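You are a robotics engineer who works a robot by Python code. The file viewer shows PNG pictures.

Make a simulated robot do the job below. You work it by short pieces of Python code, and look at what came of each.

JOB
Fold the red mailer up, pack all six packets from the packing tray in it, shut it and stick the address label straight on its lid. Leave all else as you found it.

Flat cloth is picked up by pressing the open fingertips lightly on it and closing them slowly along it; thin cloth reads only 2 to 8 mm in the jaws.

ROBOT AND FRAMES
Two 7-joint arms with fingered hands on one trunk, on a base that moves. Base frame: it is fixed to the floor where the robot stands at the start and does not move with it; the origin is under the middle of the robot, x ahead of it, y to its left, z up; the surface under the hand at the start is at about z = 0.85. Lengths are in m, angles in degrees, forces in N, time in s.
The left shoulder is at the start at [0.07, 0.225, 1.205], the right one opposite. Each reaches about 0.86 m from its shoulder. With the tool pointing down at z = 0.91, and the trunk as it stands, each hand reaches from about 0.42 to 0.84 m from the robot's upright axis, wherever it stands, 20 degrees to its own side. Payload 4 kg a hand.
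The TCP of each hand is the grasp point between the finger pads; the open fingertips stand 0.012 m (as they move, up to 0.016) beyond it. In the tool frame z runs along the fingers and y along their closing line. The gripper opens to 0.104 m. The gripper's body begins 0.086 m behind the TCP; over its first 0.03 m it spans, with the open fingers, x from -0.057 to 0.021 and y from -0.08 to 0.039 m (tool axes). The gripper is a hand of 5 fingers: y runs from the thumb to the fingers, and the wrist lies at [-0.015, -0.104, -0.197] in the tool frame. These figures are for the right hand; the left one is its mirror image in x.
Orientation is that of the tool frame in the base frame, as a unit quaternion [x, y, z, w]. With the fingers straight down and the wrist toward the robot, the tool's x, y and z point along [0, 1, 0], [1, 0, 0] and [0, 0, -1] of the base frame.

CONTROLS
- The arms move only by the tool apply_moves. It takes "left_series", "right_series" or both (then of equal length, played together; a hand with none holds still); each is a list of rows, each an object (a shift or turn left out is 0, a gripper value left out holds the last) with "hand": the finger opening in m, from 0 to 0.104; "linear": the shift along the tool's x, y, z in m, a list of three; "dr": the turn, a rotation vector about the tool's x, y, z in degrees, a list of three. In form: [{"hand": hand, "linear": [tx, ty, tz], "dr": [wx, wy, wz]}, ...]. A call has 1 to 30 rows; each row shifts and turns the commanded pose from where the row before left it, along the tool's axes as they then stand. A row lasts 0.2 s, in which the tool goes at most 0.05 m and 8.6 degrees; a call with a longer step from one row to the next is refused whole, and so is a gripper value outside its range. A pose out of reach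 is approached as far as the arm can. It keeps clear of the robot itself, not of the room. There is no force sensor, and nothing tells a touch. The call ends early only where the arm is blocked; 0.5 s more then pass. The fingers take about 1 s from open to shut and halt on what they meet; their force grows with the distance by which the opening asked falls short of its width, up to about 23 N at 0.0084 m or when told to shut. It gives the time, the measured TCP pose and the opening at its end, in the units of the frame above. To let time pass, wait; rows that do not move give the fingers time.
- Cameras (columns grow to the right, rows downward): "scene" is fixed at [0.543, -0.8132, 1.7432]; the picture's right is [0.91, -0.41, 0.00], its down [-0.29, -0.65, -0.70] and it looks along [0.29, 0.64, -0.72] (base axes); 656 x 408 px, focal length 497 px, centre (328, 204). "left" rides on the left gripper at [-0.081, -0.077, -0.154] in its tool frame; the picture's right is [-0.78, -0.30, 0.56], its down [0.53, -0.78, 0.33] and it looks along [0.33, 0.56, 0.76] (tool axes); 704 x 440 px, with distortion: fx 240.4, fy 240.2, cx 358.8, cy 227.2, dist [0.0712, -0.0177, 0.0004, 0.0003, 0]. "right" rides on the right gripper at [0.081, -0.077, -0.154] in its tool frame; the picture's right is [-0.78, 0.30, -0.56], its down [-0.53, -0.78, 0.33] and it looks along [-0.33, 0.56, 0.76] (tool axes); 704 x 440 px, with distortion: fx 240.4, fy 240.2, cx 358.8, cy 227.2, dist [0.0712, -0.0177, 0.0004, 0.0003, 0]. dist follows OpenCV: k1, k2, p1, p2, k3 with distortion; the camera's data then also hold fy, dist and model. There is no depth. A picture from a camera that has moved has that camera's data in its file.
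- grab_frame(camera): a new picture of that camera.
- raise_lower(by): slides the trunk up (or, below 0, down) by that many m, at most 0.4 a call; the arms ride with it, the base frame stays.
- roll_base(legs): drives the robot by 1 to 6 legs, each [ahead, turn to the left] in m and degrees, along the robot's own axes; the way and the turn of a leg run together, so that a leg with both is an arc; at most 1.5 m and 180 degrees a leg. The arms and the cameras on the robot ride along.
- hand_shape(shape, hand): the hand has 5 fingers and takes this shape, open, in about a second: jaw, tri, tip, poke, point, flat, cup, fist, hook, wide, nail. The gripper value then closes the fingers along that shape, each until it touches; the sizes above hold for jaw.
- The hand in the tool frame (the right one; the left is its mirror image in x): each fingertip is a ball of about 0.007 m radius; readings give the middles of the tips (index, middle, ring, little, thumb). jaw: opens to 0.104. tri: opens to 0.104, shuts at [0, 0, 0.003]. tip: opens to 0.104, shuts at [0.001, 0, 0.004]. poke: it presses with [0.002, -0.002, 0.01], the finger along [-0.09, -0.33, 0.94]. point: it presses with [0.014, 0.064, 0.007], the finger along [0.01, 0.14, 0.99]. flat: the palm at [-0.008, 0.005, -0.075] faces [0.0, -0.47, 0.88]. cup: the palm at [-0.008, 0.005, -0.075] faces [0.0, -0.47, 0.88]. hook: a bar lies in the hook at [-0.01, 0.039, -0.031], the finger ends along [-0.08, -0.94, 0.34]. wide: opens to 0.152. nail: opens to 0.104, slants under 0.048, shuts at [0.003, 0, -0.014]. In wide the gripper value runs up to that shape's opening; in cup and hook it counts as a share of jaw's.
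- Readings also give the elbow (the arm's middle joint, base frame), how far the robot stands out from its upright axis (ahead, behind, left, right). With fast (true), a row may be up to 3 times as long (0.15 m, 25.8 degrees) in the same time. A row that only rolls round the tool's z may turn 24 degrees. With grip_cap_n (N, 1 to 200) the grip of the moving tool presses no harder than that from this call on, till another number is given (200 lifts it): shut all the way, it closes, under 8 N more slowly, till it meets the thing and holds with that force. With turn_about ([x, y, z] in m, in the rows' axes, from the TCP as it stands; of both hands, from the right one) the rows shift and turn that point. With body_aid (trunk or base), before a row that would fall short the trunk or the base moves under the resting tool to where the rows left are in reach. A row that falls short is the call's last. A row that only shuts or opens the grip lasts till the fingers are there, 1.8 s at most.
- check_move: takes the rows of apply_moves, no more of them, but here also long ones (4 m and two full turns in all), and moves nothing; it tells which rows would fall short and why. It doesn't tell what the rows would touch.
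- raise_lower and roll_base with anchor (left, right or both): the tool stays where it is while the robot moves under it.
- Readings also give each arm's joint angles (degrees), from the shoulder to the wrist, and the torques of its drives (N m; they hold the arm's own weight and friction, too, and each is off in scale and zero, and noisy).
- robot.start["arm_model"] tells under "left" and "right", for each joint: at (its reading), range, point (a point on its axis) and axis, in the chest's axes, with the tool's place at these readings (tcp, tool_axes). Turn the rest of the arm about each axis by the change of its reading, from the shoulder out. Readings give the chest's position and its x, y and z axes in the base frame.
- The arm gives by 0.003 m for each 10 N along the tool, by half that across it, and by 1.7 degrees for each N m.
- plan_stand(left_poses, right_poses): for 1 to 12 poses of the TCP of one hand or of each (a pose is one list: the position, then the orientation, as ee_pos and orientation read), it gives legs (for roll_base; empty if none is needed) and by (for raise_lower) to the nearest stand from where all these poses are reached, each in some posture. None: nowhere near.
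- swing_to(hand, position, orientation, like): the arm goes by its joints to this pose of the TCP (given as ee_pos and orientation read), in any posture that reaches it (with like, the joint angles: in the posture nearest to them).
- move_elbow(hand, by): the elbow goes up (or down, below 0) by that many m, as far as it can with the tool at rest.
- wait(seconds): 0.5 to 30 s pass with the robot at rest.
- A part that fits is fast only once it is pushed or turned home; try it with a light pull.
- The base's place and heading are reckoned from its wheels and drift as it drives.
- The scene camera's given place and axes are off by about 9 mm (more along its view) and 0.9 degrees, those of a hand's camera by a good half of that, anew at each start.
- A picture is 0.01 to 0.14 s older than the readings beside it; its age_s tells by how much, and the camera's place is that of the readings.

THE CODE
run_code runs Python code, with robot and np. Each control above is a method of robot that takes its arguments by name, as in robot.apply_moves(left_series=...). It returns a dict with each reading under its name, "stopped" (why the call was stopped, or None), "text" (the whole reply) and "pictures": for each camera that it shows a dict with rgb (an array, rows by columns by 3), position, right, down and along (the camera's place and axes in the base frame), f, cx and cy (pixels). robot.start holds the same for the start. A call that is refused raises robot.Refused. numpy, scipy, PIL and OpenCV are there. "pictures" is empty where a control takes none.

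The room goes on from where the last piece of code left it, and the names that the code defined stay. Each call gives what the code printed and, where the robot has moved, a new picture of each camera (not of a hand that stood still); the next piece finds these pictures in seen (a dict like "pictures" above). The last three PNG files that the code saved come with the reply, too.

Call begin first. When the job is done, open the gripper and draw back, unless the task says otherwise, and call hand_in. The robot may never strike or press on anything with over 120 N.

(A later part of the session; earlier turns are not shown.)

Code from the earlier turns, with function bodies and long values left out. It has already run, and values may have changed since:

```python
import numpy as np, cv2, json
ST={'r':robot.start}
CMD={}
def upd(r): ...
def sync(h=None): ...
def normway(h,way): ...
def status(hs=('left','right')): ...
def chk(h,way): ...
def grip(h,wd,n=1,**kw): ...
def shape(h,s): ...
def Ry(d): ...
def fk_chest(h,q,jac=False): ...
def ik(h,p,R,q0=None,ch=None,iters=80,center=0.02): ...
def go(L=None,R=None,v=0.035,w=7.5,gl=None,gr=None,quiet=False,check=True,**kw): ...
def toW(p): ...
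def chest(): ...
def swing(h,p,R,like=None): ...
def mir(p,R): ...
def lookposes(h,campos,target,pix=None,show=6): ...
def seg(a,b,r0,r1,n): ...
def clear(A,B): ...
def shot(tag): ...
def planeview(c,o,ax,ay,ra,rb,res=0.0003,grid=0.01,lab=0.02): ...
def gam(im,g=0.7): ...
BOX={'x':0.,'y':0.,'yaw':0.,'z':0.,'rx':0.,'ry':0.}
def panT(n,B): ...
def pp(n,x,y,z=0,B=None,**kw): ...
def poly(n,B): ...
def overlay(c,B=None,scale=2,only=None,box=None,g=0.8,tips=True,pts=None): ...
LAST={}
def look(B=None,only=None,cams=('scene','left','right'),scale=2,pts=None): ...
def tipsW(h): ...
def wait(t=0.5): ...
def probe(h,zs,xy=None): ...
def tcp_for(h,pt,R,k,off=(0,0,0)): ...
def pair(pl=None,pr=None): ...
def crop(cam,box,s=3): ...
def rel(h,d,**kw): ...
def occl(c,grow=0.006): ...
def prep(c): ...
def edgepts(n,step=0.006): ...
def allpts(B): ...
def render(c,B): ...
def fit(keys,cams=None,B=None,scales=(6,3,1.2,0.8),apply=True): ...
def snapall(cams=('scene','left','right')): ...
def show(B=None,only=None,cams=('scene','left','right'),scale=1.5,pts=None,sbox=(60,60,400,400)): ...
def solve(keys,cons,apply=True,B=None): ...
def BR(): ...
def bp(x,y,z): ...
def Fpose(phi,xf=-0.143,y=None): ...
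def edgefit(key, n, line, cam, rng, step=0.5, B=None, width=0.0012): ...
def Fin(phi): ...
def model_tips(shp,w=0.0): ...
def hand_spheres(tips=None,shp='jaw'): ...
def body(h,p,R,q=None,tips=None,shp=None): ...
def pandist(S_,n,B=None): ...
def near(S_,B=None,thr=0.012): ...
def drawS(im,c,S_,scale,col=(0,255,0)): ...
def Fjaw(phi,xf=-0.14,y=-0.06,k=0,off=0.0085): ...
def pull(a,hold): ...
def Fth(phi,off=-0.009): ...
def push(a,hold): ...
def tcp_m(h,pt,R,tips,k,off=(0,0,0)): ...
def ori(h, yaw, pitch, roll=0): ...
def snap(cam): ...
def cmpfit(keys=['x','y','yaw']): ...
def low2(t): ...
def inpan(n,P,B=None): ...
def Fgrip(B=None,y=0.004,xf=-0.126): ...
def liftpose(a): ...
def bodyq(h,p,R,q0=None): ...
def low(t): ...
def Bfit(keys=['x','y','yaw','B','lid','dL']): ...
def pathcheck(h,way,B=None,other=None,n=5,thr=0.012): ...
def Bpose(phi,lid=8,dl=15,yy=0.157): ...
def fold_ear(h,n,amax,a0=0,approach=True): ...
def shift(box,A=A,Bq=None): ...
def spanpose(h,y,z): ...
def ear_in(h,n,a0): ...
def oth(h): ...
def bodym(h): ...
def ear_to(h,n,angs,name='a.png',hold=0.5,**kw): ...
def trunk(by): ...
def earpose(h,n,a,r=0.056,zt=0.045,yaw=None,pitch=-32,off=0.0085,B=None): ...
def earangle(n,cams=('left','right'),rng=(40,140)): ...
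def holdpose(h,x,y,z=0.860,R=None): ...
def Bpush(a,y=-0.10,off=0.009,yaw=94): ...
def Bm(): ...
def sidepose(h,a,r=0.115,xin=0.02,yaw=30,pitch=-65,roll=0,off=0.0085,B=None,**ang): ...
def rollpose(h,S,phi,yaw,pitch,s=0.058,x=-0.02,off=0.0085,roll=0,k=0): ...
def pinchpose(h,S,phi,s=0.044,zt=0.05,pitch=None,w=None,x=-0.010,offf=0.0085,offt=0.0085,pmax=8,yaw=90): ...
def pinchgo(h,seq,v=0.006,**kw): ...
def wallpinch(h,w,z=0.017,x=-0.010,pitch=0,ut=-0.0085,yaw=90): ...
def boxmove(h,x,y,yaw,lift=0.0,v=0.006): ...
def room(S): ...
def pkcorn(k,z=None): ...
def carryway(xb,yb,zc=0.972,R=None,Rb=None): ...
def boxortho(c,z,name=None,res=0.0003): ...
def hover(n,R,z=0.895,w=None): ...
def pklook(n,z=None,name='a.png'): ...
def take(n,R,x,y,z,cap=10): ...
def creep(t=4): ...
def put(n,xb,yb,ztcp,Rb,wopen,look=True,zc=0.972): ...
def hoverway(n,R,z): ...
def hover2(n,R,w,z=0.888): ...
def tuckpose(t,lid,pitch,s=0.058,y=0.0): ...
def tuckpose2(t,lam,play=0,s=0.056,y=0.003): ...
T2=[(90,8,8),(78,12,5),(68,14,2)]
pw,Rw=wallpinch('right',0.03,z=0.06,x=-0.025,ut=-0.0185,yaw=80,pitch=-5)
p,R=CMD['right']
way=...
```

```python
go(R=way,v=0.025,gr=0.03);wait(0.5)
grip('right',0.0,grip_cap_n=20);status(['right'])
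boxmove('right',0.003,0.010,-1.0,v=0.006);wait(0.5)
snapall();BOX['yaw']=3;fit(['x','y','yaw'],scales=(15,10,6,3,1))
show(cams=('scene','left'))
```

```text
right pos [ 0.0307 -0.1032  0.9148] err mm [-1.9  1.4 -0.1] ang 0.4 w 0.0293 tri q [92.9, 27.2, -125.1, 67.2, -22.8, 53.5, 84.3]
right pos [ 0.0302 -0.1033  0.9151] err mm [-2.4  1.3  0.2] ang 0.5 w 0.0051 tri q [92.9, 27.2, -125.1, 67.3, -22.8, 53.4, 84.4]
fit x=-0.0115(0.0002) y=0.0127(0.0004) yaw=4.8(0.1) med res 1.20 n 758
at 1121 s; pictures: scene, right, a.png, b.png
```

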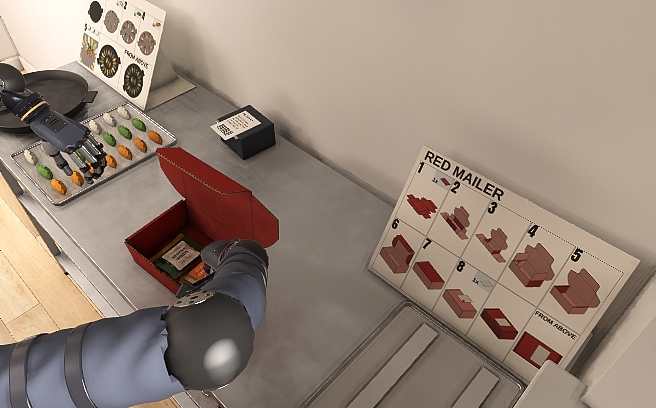

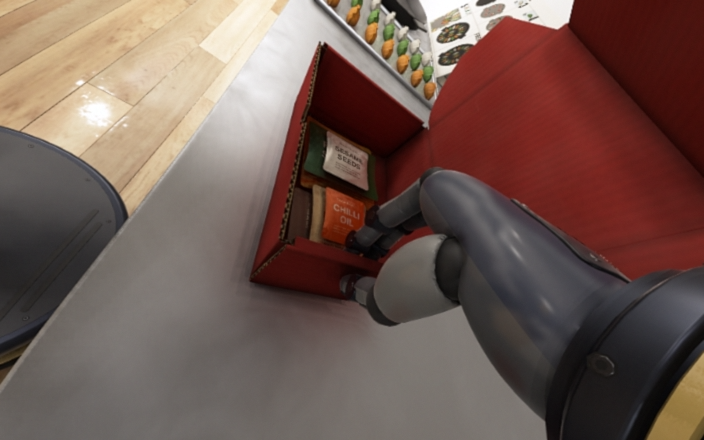

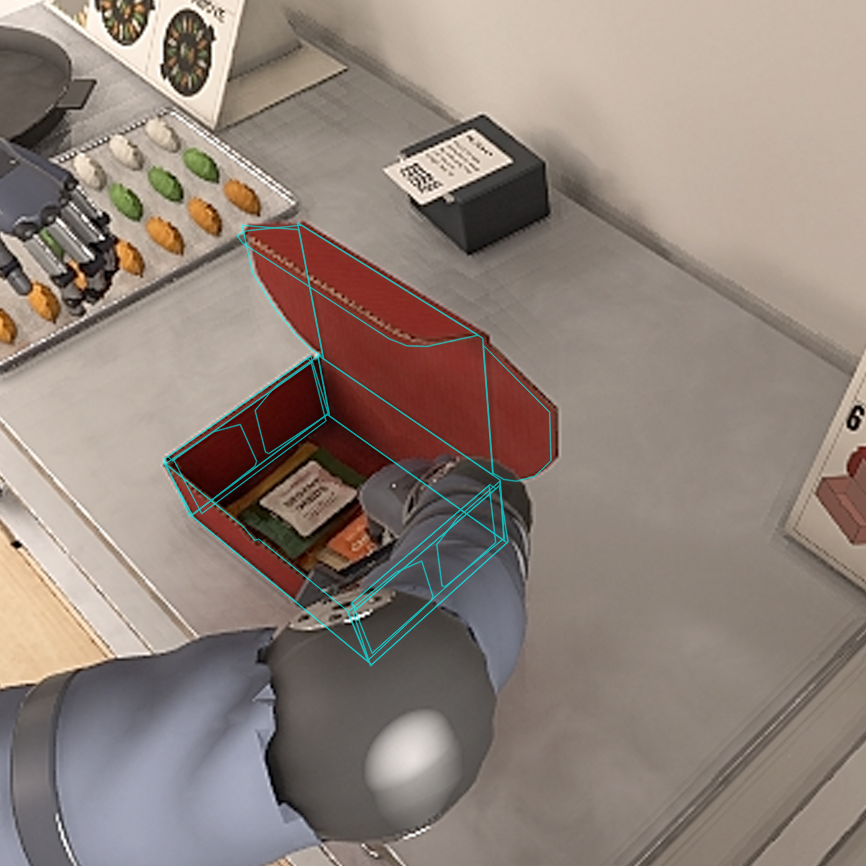

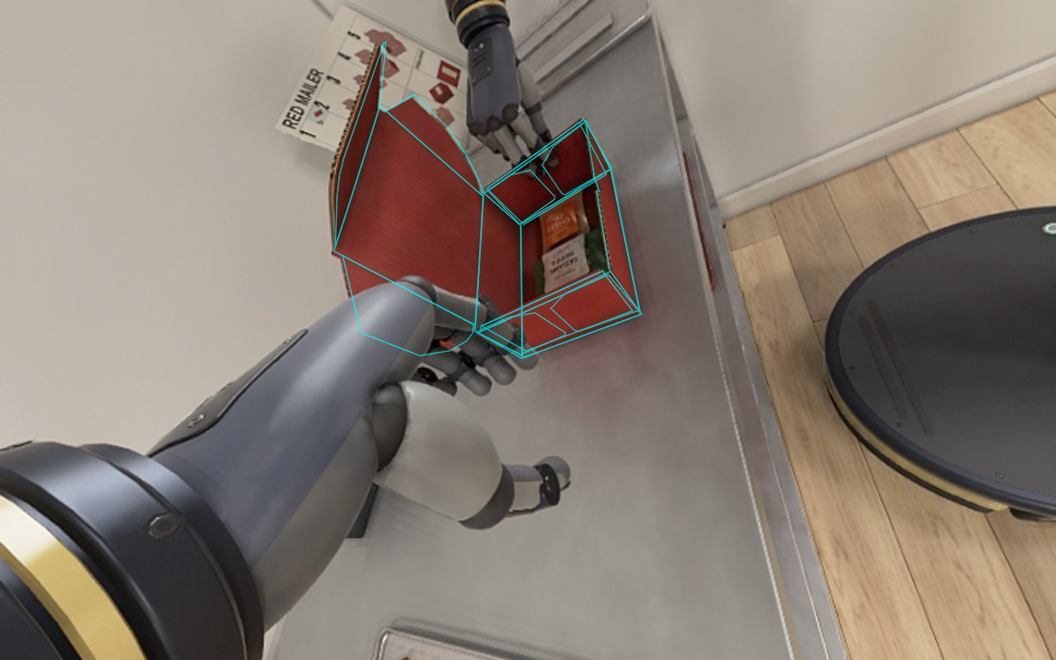

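```python
boxmove('right',0.005,0.011,-0.7,v=0.004);wait(0.5)
grip('right',0.032,grip_cap_n=200);wait(0.5)
p,R=CMD['right'];go(R=(p+[0,0,0.045],R),v=0.012,quiet=True);wait(0.5)
snapall();fit(['x','y','yaw'],scales=(8,4,2,1));fit(['x','y','yaw','B','lid','tuck','dL','dR','F'],scales=(3,1))
TRI0=np.array([[0.0088,0.0085,0.004],[-0.0088,0.0085,0.004],[-0.0244,-0.0076,-0.054],[-0.0356,-0.0084,-0.061],[0,-0.0085,0.003]])
def tritips(w):
    t=TRI0.copy();t[:2,1]=w/2+0.007;t[4,1]=-w/2-0.007;return t
def flapR(h,r,down=0):
    # handshake pose, pointing inward, turned by r toward +x, tipped down by 'down'
    z=np.array([np.sin(np.radians(r)),np.cos(np.radians(r)),0]);y=np.array([np.cos(np.radians(r)),-np.sin(np.radians(r)),0]);R=np.c_[np.cross(y,z),y,z]
    R=R@Ry(-down)
    return BR()@(R if h=='right' else mir([0,0,0],R)[1])
def flappose(h,a,th,r,down=0,l=0.100,d=0.057,off=0.0,B_=None):
    K=h[0].upper();s_=1 if h=='left' else -1;b=dict(BOX)
    if B_ is not None: b['B']=B_
    b['dL']=b['dR']=a;b['lid']=180-th-b['B'];R=flapR(h,r,down)
    return pp('d'+K,0.1545+l,s_*(0.107+d),off,B=b)-R@np.array([0,0,0.003]),R,b
FS=[(5,92,10,0),(20,88,15,0),(40,88,25,0),(60,88,40,0),(80,88,55,0),(94,88,65,0),(94,70,65,5),(94,55,65,10),(94,42,65,15)]
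c0,C0=chest()
for dz in [0,-0.08]:
  ch=(c0+[0,0,dz],C0);print('dz',dz)
  qs={'left':None,'right':np.array([10,30,-10,110,60,-30,-30.])};qs['left']=qs['right'].copy()
  for a in FS:
    Ss={}
    for h in ['right','left']:
        p,R,b=flappose(h,*a);q,e,ea,mg=ik(h,p,R,q0=qs[h],ch=ch,iters=60,center=0.01);qs[h]=q
        Ss[h]=body(h,p,R,None,tips=tritips(0.003),shp='tri')
        if h=='right': print(a,np.round(p,3),'%.3f %.0f'%(e,mg),np.round(q),near(Ss[h],b,0.008),end=' ')
    print('%.3f %.0f'%(e,mg),'hh %.3f'%clear(Ss['left'],Ss['right']))
```

```text
fit x=0.0015(0.0003) y=0.0096(0.0005) yaw=0.8(0.2) med res 1.18 n 790
fit x=0.0009(0.0002) y=0.0111(0.0003) yaw=0.9(0.1) B=83.8(0.5) lid=0.5(0.7) tuck=65.0(0.3) dL=9.0(1.0) dR=0.2(0.8) F=87.7(0.5) med res 0.64 n 789
dz 0
(5, 92, 10, 0) [ 0.086 -0.154  1.029] 0.000 41 [ 18.  18.  -0.  86.  94. -47.  20.] ['dR -0#72'] 0.000 42 hh 0.310
(20, 88, 15, 0) [ 0.064 -0.151  1.028] 0.000 41 [ 11.  18.  -0.  95.  89. -41.  26.] ['dR -0#72'] 0.000 42 hh 0.302
(40, 88, 25, 0) [ 0.046 -0.142  1.027] 0.000 38 [  4.  19.  -5. 106.  70. -26.  43.] ['dR -1#44'] 0.000 35 hh 0.279
(60, 88, 40, 0) [ 0.033 -0.126  1.027] 0.000 27 [ -3.   4.  -4. 115.  28. -23.  68.] ['dR -1#44'] 0.000 25 hh 0.245
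(80, 88, 55, 0) [ 0.025 -0.107  1.026] 0.000 11 [ -8. -12.  -7. 117. -17. -20.  93.] ['dR -1#72'] 0.000 9 hh 0.199
(94, 88, 65, 0) [ 0.024 -0.093  1.026] 0.000 13 [ -8. -10. -18. 115. -63. -29. 136.] ['dR -1#71'] 0.000 15 hh 0.093
(94, 70, 65, 5) [-0.003 -0.093  1.003] 0.000 19 [-11.  -4. -23. 118. -62. -37. 137.] ['dR -2#35'] 0.000 20 hh 0.093
(94, 55, 65, 10) [-0.019 -0.093  0.978] 0.000 21 [-13.  -2. -24. 119. -61. -41. 134.] ['dR -2#35'] 0.000 22 hh 0.092
(94, 42, 65, 15) [-0.028 -0.094  0.954] 0.000 22 [-14.  -1. -26. 119. -59. -44. 132.] ['F 4#61', 'eFR 5#61', 'dR -3#35', 'SR 1#61', 'TR 3#61', 'IR 7#44'] 0.000 23 hh 0.090
dz -0.08
(5, 92, 10, 0) [ 0.086 -0.154  1.029] 0.000 44 [ 22.  21.  -0.  95.  85. -49.  37.] ['dR -0#72'] 0.000 45 hh 0.310
(20, 88, 15, 0) [ 0.064 -0.151  1.028] 0.000 40 [ 16.  22.  -1. 104.  78. -42.  46.] ['dR -0#72'] 0.000 36 hh 0.302
(40, 88, 25, 0) [ 0.046 -0.142  1.027] 0.000 29 [ 10.  21.  -3. 115.  54. -35.  65.] ['dR -1#44'] 0.000 26 hh 0.279
(60, 88, 40, 0) [ 0.033 -0.126  1.027] 0.000 19 [  3.   7.  -5. 125.  16. -37.  85.] ['dR -1#44'] 0.000 17 hh 0.245
(80, 88, 55, 0) [ 0.025 -0.107  1.026] 0.000 17 [  0.  -2. -15. 127. -25. -40. 108.] ['dR -1#72'] 0.000 15 hh 0.199
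(94, 88, 65, 0) [ 0.024 -0.093  1.026] 0.000 20 [  2.  -3. -25. 124. -51. -49. 127.] ['dR -1#71'] 0.000 19 hh 0.093
(94, 70, 65, 5) [-0.003 -0.093  1.003] 0.000 16 [ -2.   0. -28. 128. -51. -54. 125.] ['dR -2#35'] 0.000 15 hh 0.093
(94, 55, 65, 10) [-0.019 -0.093  0.978] 0.000 15 [ -5.   1. -30. 129. -50. -57. 123.] ['dR -2#35'] 0.000 14 hh 0.092
(94, 42, 65, 15) [-0.028 -0.094  0.954] 0.000 15 [ -6.   2. -30. 129. -49. -60. 120.] ['F 4#61', 'eFR 5#61', 'dR -3#35', 'SR 1#61', 'TR 3#61', 'IR 7#44'] 0.000 14 hh 0.090
at 1126 s; pictures: scene, right
```

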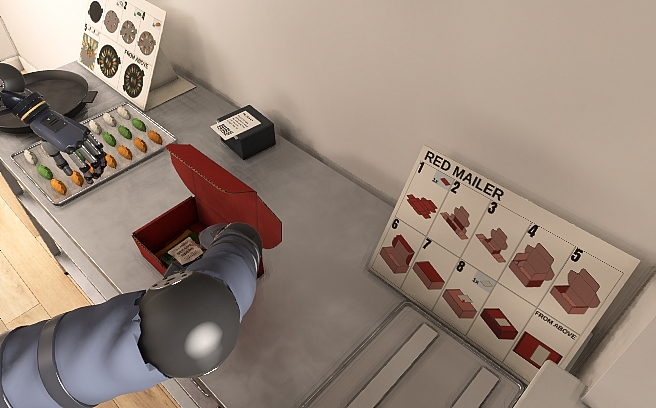

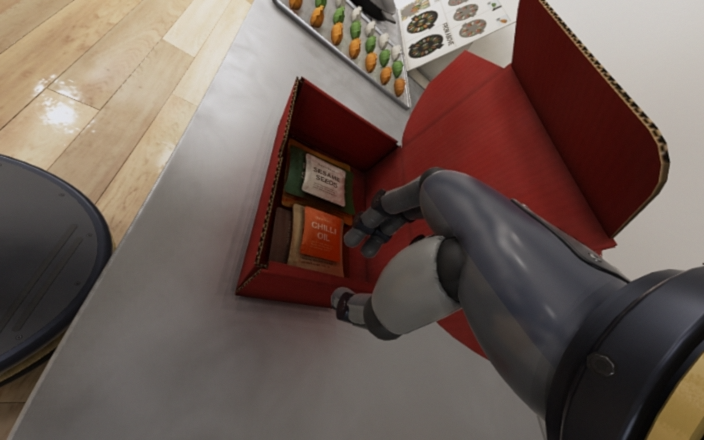

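```python
p,R=CMD['right']
way=[(p+[-0.02,-0.05,0.03],R),(np.array([-0.09,-0.30,1.05]),ori('right',55,-35))]
pathcheck('right',way,other=bodym('left'));go(R=way,v=0.03)
print(room(bodym('right'))[0],toW(ST['r']['right_elbow']))
r=upd(robot.move_elbow(hand='right',by=-0.15));sync('right');status(['right']);print(room(bodym('right'))[0],toW(ST['r']['right_elbow']))
```

```text
right pos [-0.0915 -0.2975  1.0511] err mm [-1.5  2.5  1.1] ang 0.5 w 0.0333 tri q [104.3, 95.8, -120.8, 113.4, -18.4, 35.2, 89.5]
wall 0.098 sill 0.124 card 0.369 tray 0.189 [-0.4837 -0.5414  1.2321]
right pos [-0.0919 -0.2976  1.0506] err mm [0. 0. 0.] ang 0.0 w 0.0333 tri q [133.1, 99.4, -145.5, 113.4, -28.8, 37.4, 98.4]
wall 0.100 sill 0.105 card 0.370 tray 0.189 [-0.4952 -0.5392  1.2035]
at 1130 s; pictures: scene, right
```

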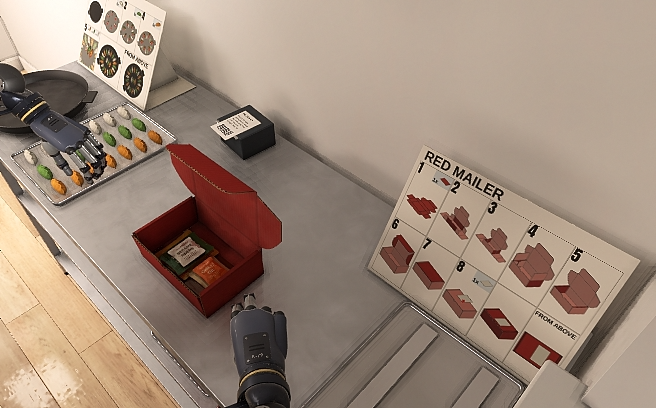

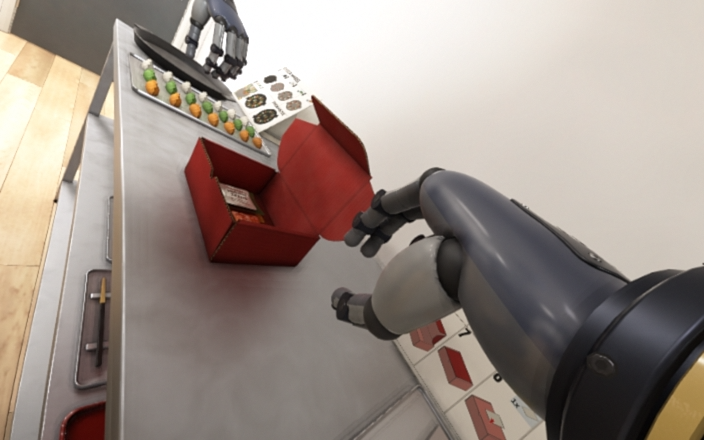

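```python
import inspect
print(BOX)
status()
```

```text
{'x': 0.0009165059394602443, 'y': 0.011056401880635646, 'yaw': 0.8528246778918378, 'z': 0.0003849545990142639, 'rx': -0.028439457125964678, 'ry': -0.18725061304378027, 'F': 87.71776871527922, 'B': 83.7578204458278, 'lid': 0.4703708794157482, 'tuck': 65.03883942149395, 'eFL': 90, 'eBL': 90, 'dL': 9.02554505614808, 'SL': 89.82870937533843, 'TL': 90, 'IL': 90, 'eFR': 90, 'eBR': 90, 'dR': 0.1723543588614172, 'SR': 89.5, 'TR': 90, 'IR': 90}
left pos [-0.0904  0.269   1.0197] err mm [-1.   0.4 -2.2] ang 0.0 w 0.0491 jaw q [40.5, 75.1, -40.5, 115.4, 105.7, -61.7, -39.7]
right pos [-0.0919 -0.2976  1.0506] err mm [0. 0. 0.] ang 0.0 w 0.0333 tri q [133.1, 99.4, -145.5, 113.4, -28.8, 37.4, 98.4]
at 1130 s; pictures: none, as the robot has not moved
```

```python
snapall()
show(scale=1.3,sbox=(0,0,656,408))
for h in ['left','right']:
    p,R,b=flappose(h,5,92,10,0)
    print(h,p,np.round(R,2))
```

```text
left [0.0811 0.1791 1.0284] [[ 0.    0.98  0.19]
 [ 0.    0.19 -0.98]
 [-1.    0.    0.  ]]
right [ 0.0861 -0.1543  1.0286] [[ 0.    0.99  0.16]
 [ 0.   -0.16  0.99]
 [ 1.    0.    0.  ]]
at 1130 s; pictures: a.png, b.png, c.png
```

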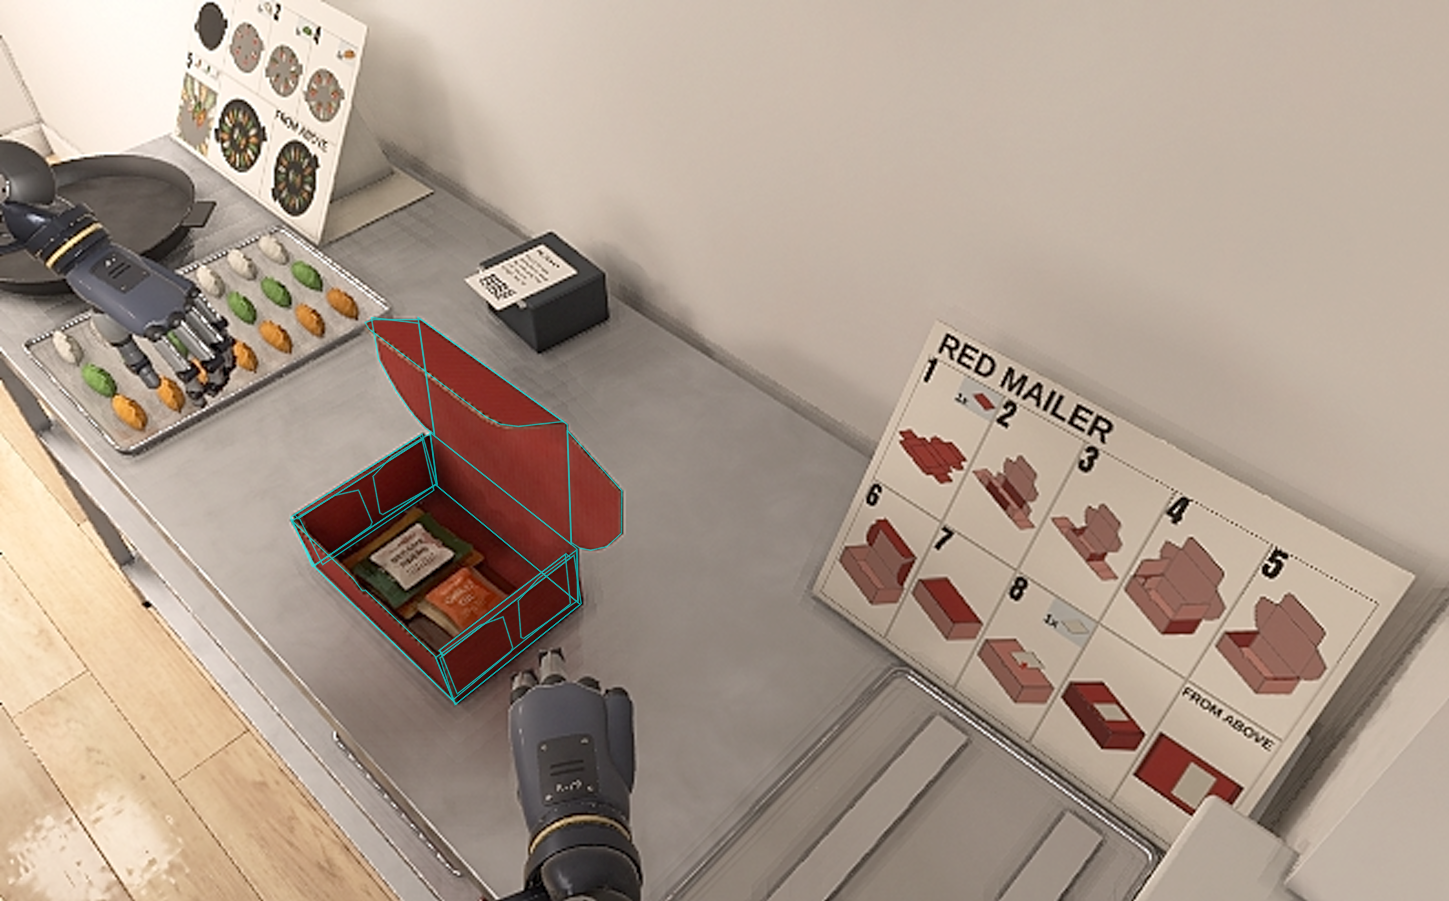

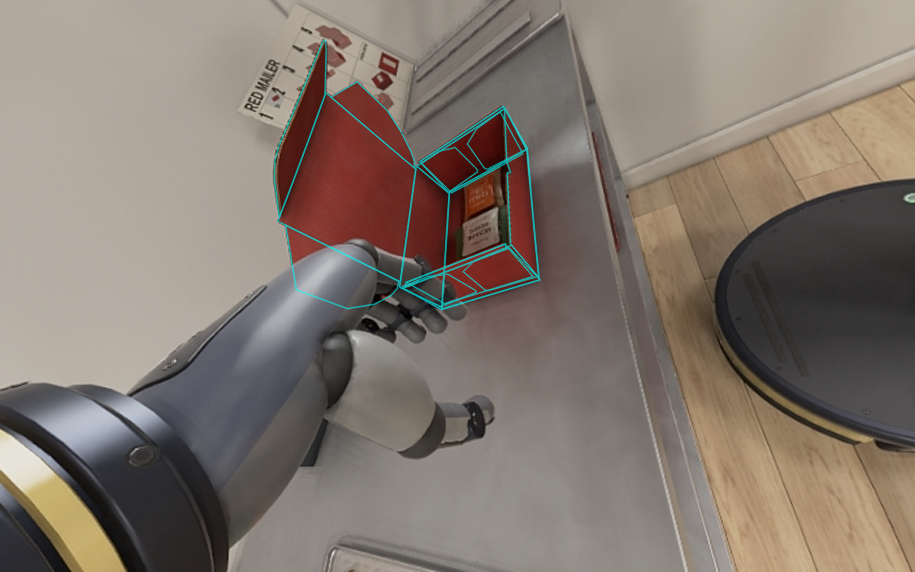

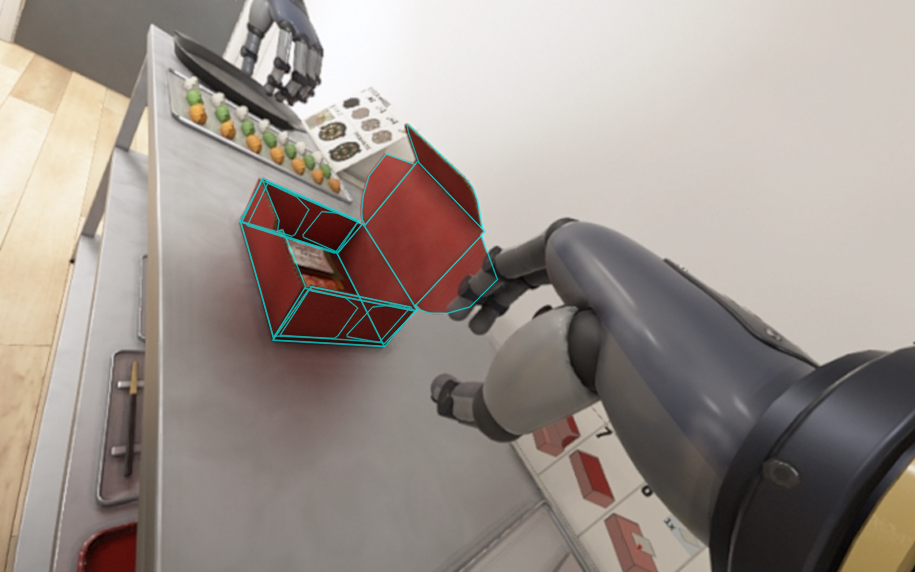

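```python
q0=np.array(ST['r']['right_joint angles'])
def simswing(h,q0,q1,n=12):
    c,C=chest()
    for t in np.linspace(0,1,n+1):
        q=q0+(q1-q0)*t;p,R=fk_chest(h,q);p=c+C@p;R=C@R
        S_=body(h,p,R,q)
        print('%.2f'%t,np.round(p,3),room(S_)[0],near(S_,None,0.05))
for tgt,like in [((np.array([-0.08,-0.30,1.08]),flapR('right',25,0)),[10,30,-10,110,60,-30,-30]),
                 ((CMD['right']),[20,70,-40,115,100,-50,-30])]:
    q1,e,ea,mg=ik('right',*tgt,q0=like);print(np.round(q1),e,ea,mg)
    simswing('right',q0,q1)
```

```text
[-13.  20.  33. 120.  94. -54.  34.] 2.5438405243138006e-16 3.9333539849699355e-14 24.41513067368001
0.00 [-0.093 -0.298  1.049] wall 0.100 sill 0.105 card 0.370 tray 0.187 []
0.08 [-0.054 -0.285  1.099] wall 0.097 sill 0.125 card 0.358 tray 0.246 []
0.17 [-0.02  -0.25   1.142] wall 0.098 sill 0.140 card 0.356 tray 0.277 []
0.25 [ 0.006 -0.204  1.177] wall 0.105 sill 0.144 card 1.000 tray 0.295 []
0.33 [ 0.023 -0.157  1.203] wall 0.116 sill 0.139 card 1.000 tray 0.299 []
0.42 [ 0.033 -0.119  1.222] wall 0.131 sill 0.129 card 0.608 tray 0.285 []
0.50 [ 0.039 -0.097  1.233] wall 0.149 sill 0.122 card 0.513 tray 0.266 []
0.58 [ 0.042 -0.093  1.234] wall 0.169 sill 0.127 card 0.464 tray 0.242 []
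0.67 [ 0.042 -0.108  1.224] wall 0.193 sill 0.148 card 0.445 tray 0.212 []
0.75 [ 0.035 -0.14   1.201] wall 0.218 sill 0.175 card 0.415 tray 0.204 []
0.83 [ 0.016 -0.186  1.166] wall 0.246 sill 0.209 card 0.320 tray 0.195 []
0.92 [-0.021 -0.242  1.123] wall 0.262 sill 0.218 card 0.323 tray 0.176 []
1.00 [-0.08 -0.3   1.08] wall 0.216 sill 0.171 card 0.358 tray 0.139 []
[  90.   95. -107.  114.  164.  -34.  -92.] 0.0011750927102046414 0.4801585869186579 0.5
0.00 [-0.093 -0.298  1.049] wall 0.100 sill 0.105 card 0.370 tray 0.187 []
0.08 [-0.067 -0.303  1.08 ] wall 0.100 sill 0.107 card 0.362 tray 0.206 []
0.17 [-0.042 -0.319  1.101] wall 0.099 sill 0.110 card 0.350 tray 0.206 []
0.25 [-0.021 -0.342  1.111] wall 0.099 sill 0.112 card 0.336 tray 0.202 []
0.33 [-0.007 -0.367  1.108] wall 0.099 sill 0.115 card 0.321 tray 0.195 []
0.42 [ 0.    -0.389  1.095] wall 0.098 sill 0.117 card 0.308 tray 0.183 []
0.50 [-0.002 -0.402  1.074] wall 0.098 sill 0.119 card 0.299 tray 0.164 []
0.58 [-0.011 -0.406  1.051] wall 0.098 sill 0.121 card 0.295 tray 0.142 []
0.67 [-0.027 -0.398  1.031] wall 0.098 sill 0.123 card 0.298 tray 0.124 []
0.75 [-0.045 -0.38   1.018] wall 0.098 sill 0.125 card 0.308 tray 0.113 []
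0.83 [-0.064 -0.354  1.016] wall 0.097 sill 0.127 card 0.325 tray 0.111 []
0.92 [-0.08  -0.326  1.026] wall 0.097 sill 0.128 card 0.346 tray 0.147 []
1.00 [-0.092 -0.298  1.05 ] wall 0.097 sill 0.129 card 0.369 tray 0.188 []
at 1130 s; pictures: none, as the robot has not moved
```

```python
swing('right',np.array([-0.08,-0.30,1.08]),flapR('right',25,0),[-5,22,20,115,94,-50,25])
print(ST['r']['text'][:600])
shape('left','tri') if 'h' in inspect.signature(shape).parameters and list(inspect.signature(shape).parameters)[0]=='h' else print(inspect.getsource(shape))
status(); print(chest()[0])
```

```text
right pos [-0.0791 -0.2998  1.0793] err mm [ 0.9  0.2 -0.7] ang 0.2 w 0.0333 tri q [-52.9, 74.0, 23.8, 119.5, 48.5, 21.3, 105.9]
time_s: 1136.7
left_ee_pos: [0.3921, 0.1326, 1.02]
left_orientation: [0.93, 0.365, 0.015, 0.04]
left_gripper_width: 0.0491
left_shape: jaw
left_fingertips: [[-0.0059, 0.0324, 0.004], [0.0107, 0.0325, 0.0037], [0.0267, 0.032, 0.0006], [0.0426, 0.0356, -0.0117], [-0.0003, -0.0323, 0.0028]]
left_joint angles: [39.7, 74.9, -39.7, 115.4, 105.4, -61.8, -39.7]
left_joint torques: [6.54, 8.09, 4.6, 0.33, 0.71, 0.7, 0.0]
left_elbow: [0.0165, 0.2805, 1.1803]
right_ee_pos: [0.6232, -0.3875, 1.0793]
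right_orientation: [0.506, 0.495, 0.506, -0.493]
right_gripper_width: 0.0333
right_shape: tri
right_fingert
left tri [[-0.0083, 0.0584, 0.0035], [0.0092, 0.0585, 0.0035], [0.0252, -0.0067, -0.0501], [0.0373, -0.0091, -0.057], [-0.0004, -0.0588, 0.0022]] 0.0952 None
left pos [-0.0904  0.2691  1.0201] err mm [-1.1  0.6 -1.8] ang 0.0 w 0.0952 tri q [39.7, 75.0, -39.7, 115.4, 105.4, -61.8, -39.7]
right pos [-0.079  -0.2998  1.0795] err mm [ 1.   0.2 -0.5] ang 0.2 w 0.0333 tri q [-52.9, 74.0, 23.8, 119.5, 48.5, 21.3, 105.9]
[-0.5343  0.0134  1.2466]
at 1138 s; pictures: scene, right, left
```

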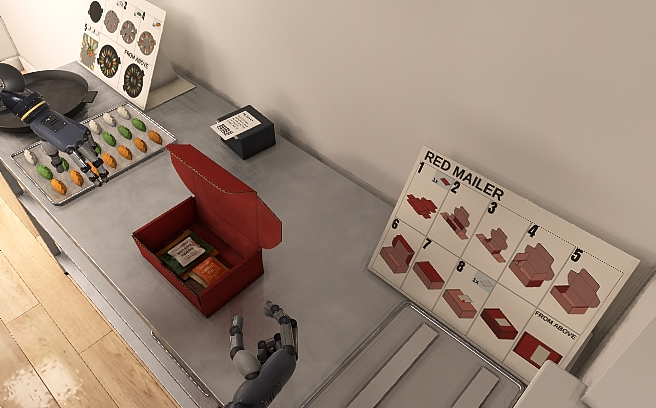

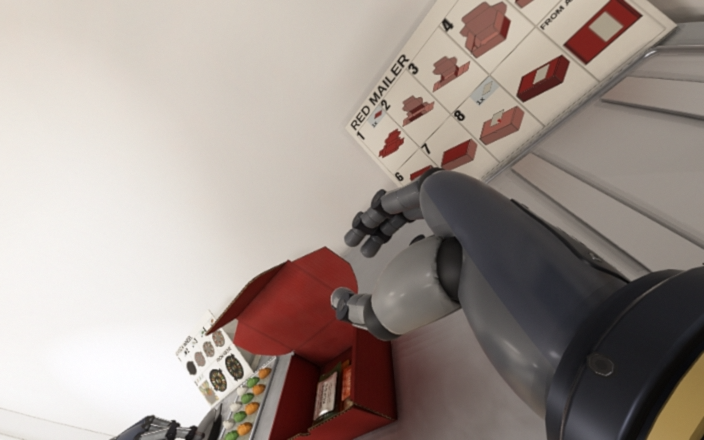

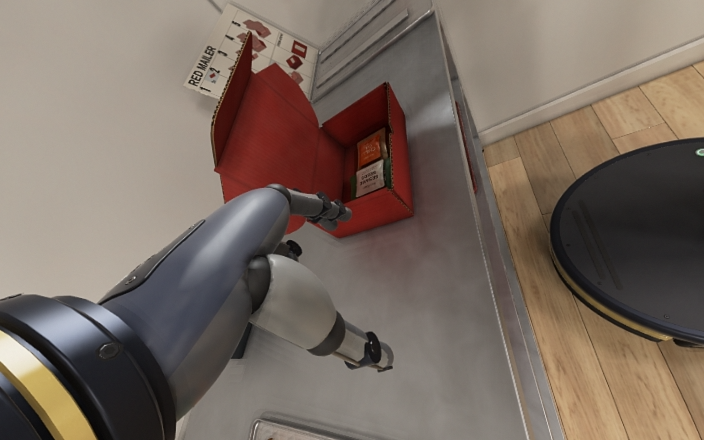

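```python
print(ST['r']['right_elbow'],toW(ST['r']['right_elbow']),room(bodym('right')))
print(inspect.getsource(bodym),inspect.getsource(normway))
FS=[(5,92,10,0),(20,88,15,0),(40,88,25,0),(60,88,40,0),(80,88,55,0),(94,88,65,0),(94,70,65,5),(94,55,65,10),(94,47,65,13)]
for h in ['right','left']:
    p,R,b=flappose(h,*FS[0]);s_=1 if h=='left' else -1
    way=[(p+[-0.01,s_*0.07,0.0],R)]+[flappose(h,*f)[:2] for f in FS]
    if h=='left': way=[(np.array([-0.08,0.32,1.08]),flapR('left',25,0))]+way
    chk(h,way)
```

```text
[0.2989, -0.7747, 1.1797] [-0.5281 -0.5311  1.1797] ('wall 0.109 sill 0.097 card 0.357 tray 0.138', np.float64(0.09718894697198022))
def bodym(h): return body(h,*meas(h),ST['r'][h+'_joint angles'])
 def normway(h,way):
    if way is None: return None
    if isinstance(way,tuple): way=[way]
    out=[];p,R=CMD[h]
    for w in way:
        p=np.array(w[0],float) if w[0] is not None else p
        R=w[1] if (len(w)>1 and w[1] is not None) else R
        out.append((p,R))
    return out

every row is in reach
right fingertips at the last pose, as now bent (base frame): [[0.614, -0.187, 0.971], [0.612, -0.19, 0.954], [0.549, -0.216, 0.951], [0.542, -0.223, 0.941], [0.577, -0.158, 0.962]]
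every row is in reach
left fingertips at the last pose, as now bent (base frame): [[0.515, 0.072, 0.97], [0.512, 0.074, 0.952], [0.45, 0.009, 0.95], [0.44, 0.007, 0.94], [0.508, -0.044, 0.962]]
at 1140 s; pictures: scene
```

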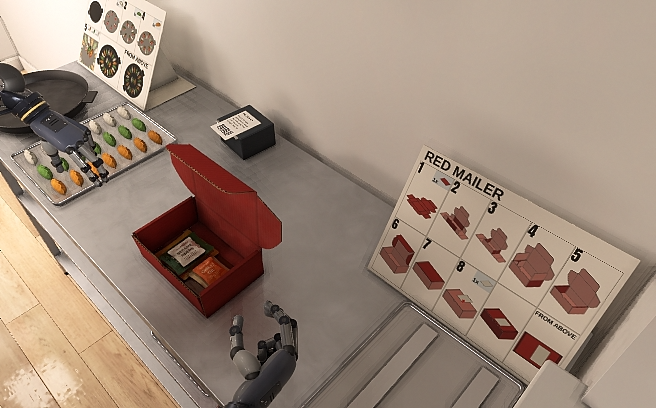

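```python
r=upd(robot.move_elbow(hand='right',by=-0.15));print(r['stopped'],toW(r['right_elbow']),room(bodym('right'))[0]);status(['right'])
grip('left',0.035)
way=[(np.array([-0.08,0.32,1.08]),flapR('left',25,0))]
pathcheck('left',way,thr=0.03)
go(L=way)
print(toW(ST['r']['left_elbow']))
```

```text
None [-0.5623 -0.4881  1.0895] wall 0.151 sill 0.106 card 0.357 tray 0.139
right pos [-0.0788 -0.2999  1.0797] err mm [ 1.2  0.1 -0.3] ang 0.2 w 0.0333 tri q [-35.7, 56.0, 20.9, 119.6, -25.1, 16.2, 171.7]
  t0.6 [-0.084  0.299  1.057] ik 0.081 0 [] 1.000
  t0.8 [-0.082  0.31   1.068] ik 0.148 0 [] 1.000
  t1.0 [-0.08  0.32  1.08] ik 0.126 0 [] 1.000
left pos [-0.0805  0.3209  1.0787] err mm [-0.5  0.9 -1.3] ang 0.1 w 0.0338 tri q [-25.0, 30.7, 30.0, 122.0, 104.3, -35.8, 30.6]
[-0.5562  0.4168  0.9865]
at 1150 s; pictures: scene, left
```

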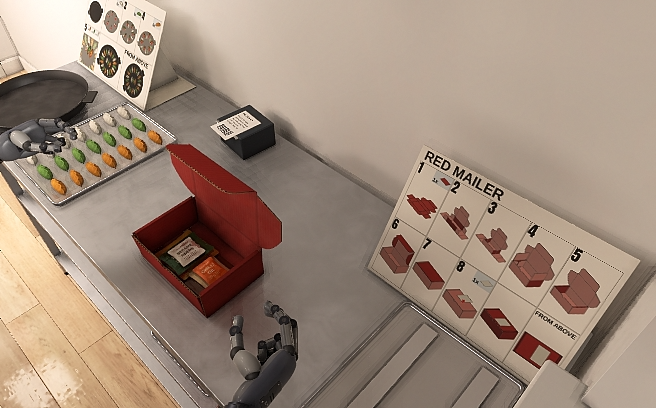

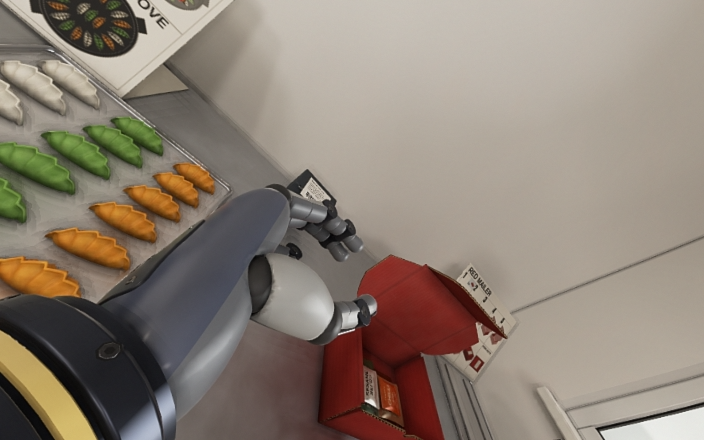

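```python
q0=np.array(ST['r']['right_joint angles']);ql=np.array(ST['r']['left_joint angles'])
tgt=(np.array([-0.06,-0.29,1.075]),flapR('right',25,0))
q1,e,ea,mg=ik('right',*tgt,q0=ql);print(np.round(q1),e,mg)
simswing('right',q0,q1,6)
swing('right',*tgt,q1)
print(toW(ST['r']['right_elbow']))
```

```text
[-11.  21.  29. 118.  93. -50.  34.] 5.125396027766235e-16 26.167935725651134
0.00 [-0.079 -0.301  1.08 ] wall 0.150 sill 0.105 card 0.357 tray 0.139 []
0.17 [-0.05  -0.357  1.105] wall 0.170 sill 0.125 card 0.347 tray 0.149 []
0.33 [-0.034 -0.403  1.098] wall 0.192 sill 0.147 card 0.332 tray 0.147 []
0.50 [-0.027 -0.42   1.072] wall 0.202 sill 0.157 card 0.316 tray 0.135 []
0.67 [-0.027 -0.398  1.048] wall 0.215 sill 0.170 card 0.304 tray 0.116 []
0.83 [-0.036 -0.348  1.046] wall 0.219 sill 0.174 card 0.308 tray 0.113 []
1.00 [-0.06  -0.29   1.075] wall 0.226 sill 0.181 card 0.338 tray 0.134 []
right pos [-0.06   -0.29    1.0745] err mm [-0.  -0.  -0.5] ang 0.4 w 0.0333 tri q [-25.6, 50.1, 16.3, 118.0, 128.3, -18.5, 14.2]
[-0.5457 -0.4686  1.0494]
at 1154 s; pictures: scene, right
```

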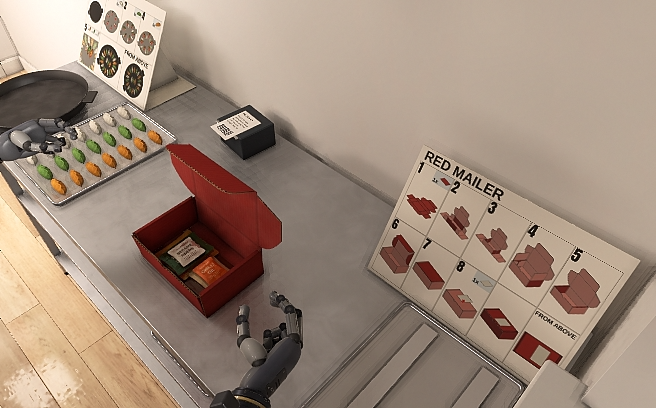

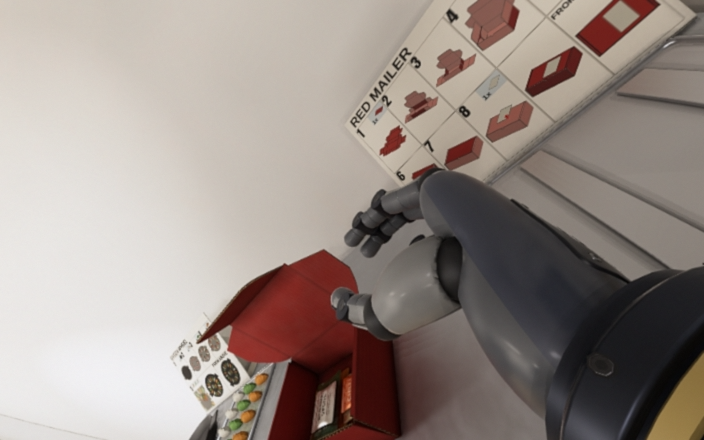

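```python
snapall();fit(['x','y','yaw','B','lid','dL','dR','tuck'])
th0=180-BOX['B']-BOX['lid'];print(th0)
ways={}
for h in ['left','right']:
    p,R,b=flappose(h,BOX['d'+h[0].upper()],th0,10,0)
    ways[h]=[(p-R[:,2]*0.045,R)]
    pathcheck(h,ways[h],thr=0.015)
go(L=ways['left'],R=ways['right'])
snapall();fit(['x','y','yaw','B','lid','dL','dR','tuck'])
show(scale=1.5)
```

```text
fit x=0.0012(0.0002) y=0.0088(0.0003) yaw=0.9(0.1) B=83.1(0.4) lid=1.4(0.6) dL=8.2(0.7) dR=1.4(0.7) tuck=65.9(0.3) med res 0.47 n 805
95.48441129605932
left pos [0.0767 0.2202 1.0261] err mm [ 0.4 -0.6 -2.5] ang 0.1 w 0.0338 tri q [13.4, 26.9, 0.5, 88.4, 103.5, -43.9, 18.0]
right pos [ 0.0897 -0.2013  1.0263] err mm [-0.4 -0.4 -1.8] ang 0.2 w 0.0333 tri q [21.9, 36.7, -17.5, 81.4, 123.9, -36.5, 7.7]
fit x=0.0016(0.0003) y=0.0093(0.0003) yaw=1.0(0.1) B=83.3(0.4) lid=1.4(0.5) dL=9.0(0.9) dR=1.3(0.6) tuck=66.0(0.3) med res 0.57 n 710
at 1157 s; pictures: scene, right, left, a.png, b.png, c.png
```

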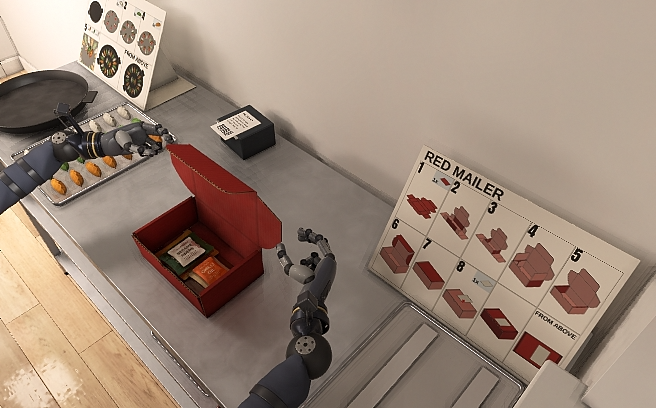

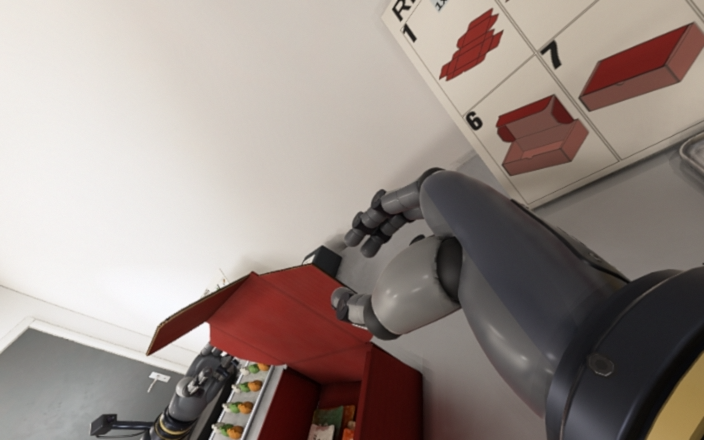

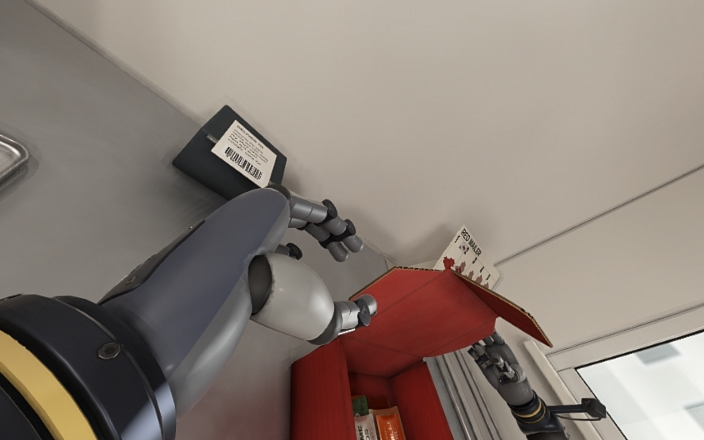

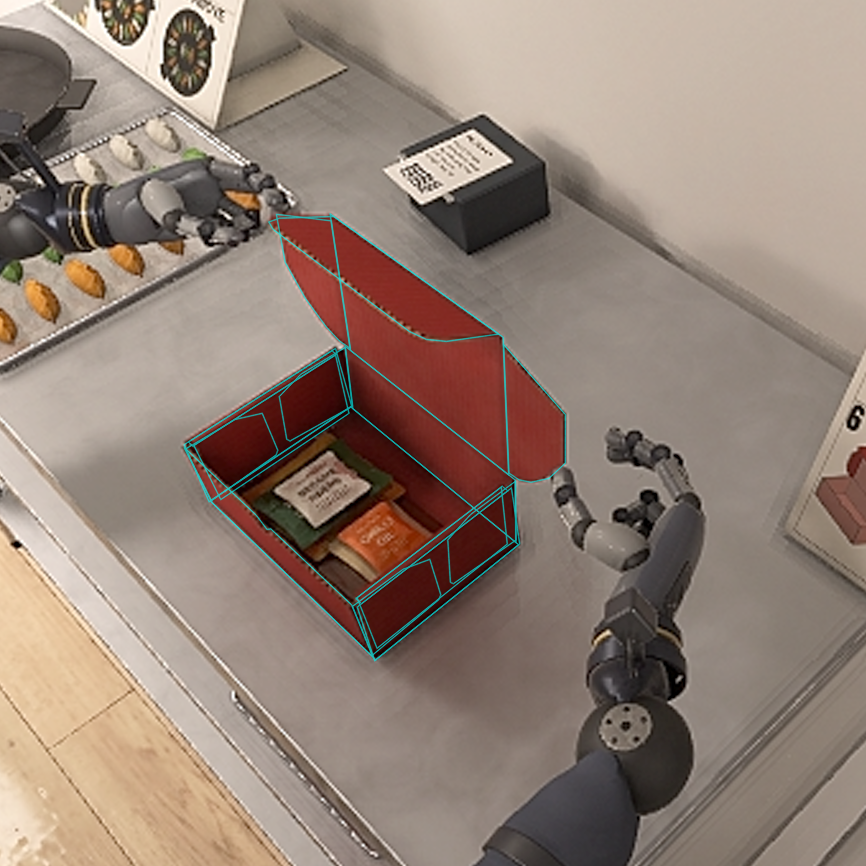

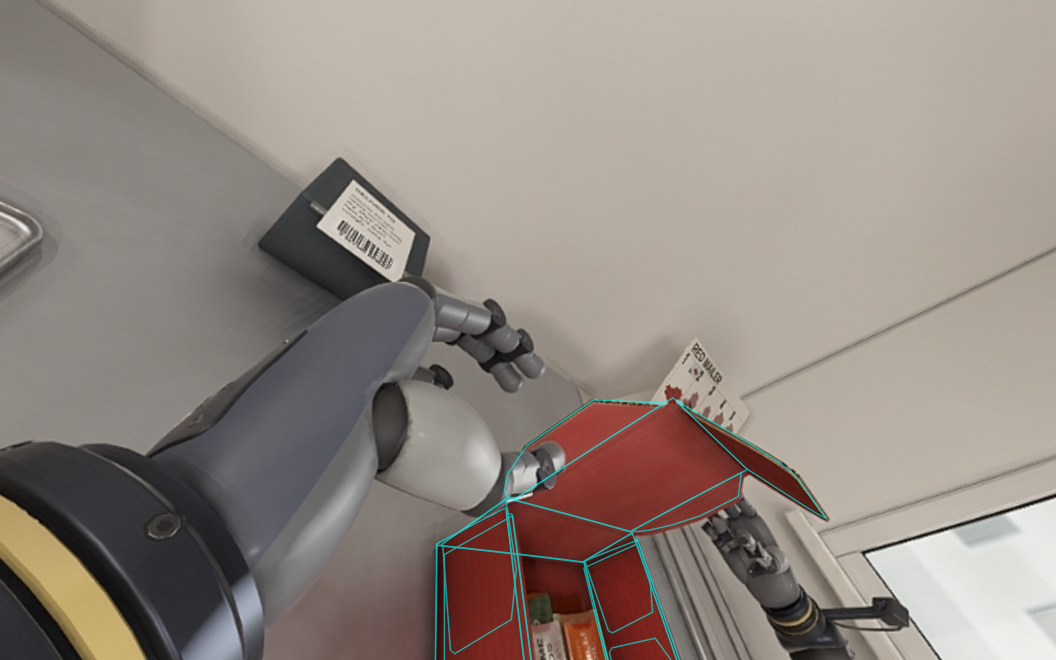

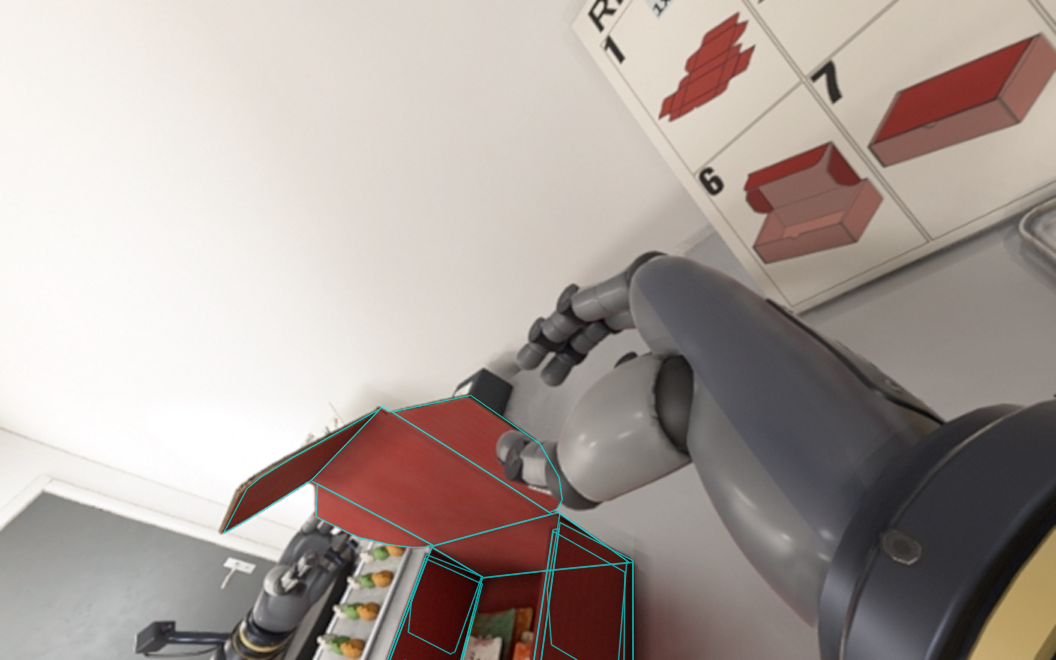

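```python
LAB1={k:LAST[k] for k in LAST}
th0=180-BOX['B']-BOX['lid']
ways={}
for h in ['left','right']:
    p,R,b=flappose(h,BOX['d'+h[0].upper()],th0,10,0,d=0.055)
    ways[h]=[(p+[0,0,0.002],R)]
    pathcheck(h,ways[h],thr=0.008)
go(L=ways['left'],R=ways['right'],v=0.02)
r=upd(robot.apply_moves(left_series=[{'hand':0.0}]*2,right_series=[{'hand':0.0}]*2))
status();print(tipsW('left'),tipsW('right'))
snapall();fit(['x','y','yaw','B','lid','dL','dR'])
show(scale=1.5)
```

```text
left pos [0.0831 0.1757 1.0289] err mm [-1.   0.5 -1.7] ang 0.3 w 0.0338 tri q [14.8, 24.3, -4.3, 90.7, 97.8, -39.0, 22.2]
right pos [ 0.0975 -0.1537  1.0293] err mm [ 0.3  0.3 -0.8] ang 0.3 w 0.0333 tri q [23.9, 34.2, -22.4, 84.2, 119.0, -30.4, 12.0]
left pos [0.0833 0.1753 1.0288] err mm [-0.9  0.1 -1.8] ang 0.3 w 0.0003 tri q [14.8, 24.3, -4.4, 90.7, 97.7, -39.0, 22.3]
right pos [ 0.097  -0.153   1.0286] err mm [-0.2  0.9 -1.5] ang 0.3 w 0.0001 tri q [24.0, 34.1, -22.4, 84.1, 119.0, -30.4, 12.0]
[[0.0912 0.1725 1.0362]
 [0.089  0.1737 1.0207]
 [0.0644 0.2352 1.0044]
 [0.0634 0.2409 0.9937]
 [0.0791 0.1725 1.0286]] [[ 0.0999 -0.1489  1.0357]
 [ 0.0995 -0.1503  1.0209]
 [ 0.0799 -0.2142  1.0038]
 [ 0.0805 -0.2184  0.9913]
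 [ 0.0885 -0.1488  1.0293]]
fit x=0.0017(0.0003) y=0.0089(0.0003) yaw=0.9(0.1) B=83.8(0.3) lid=1.4(0.4) dL=7.5(1.0) dR=2.8(1.2) med res 0.56 n 657
at 1161 s; pictures: scene, right, left, a.png, b.png, c.png
```

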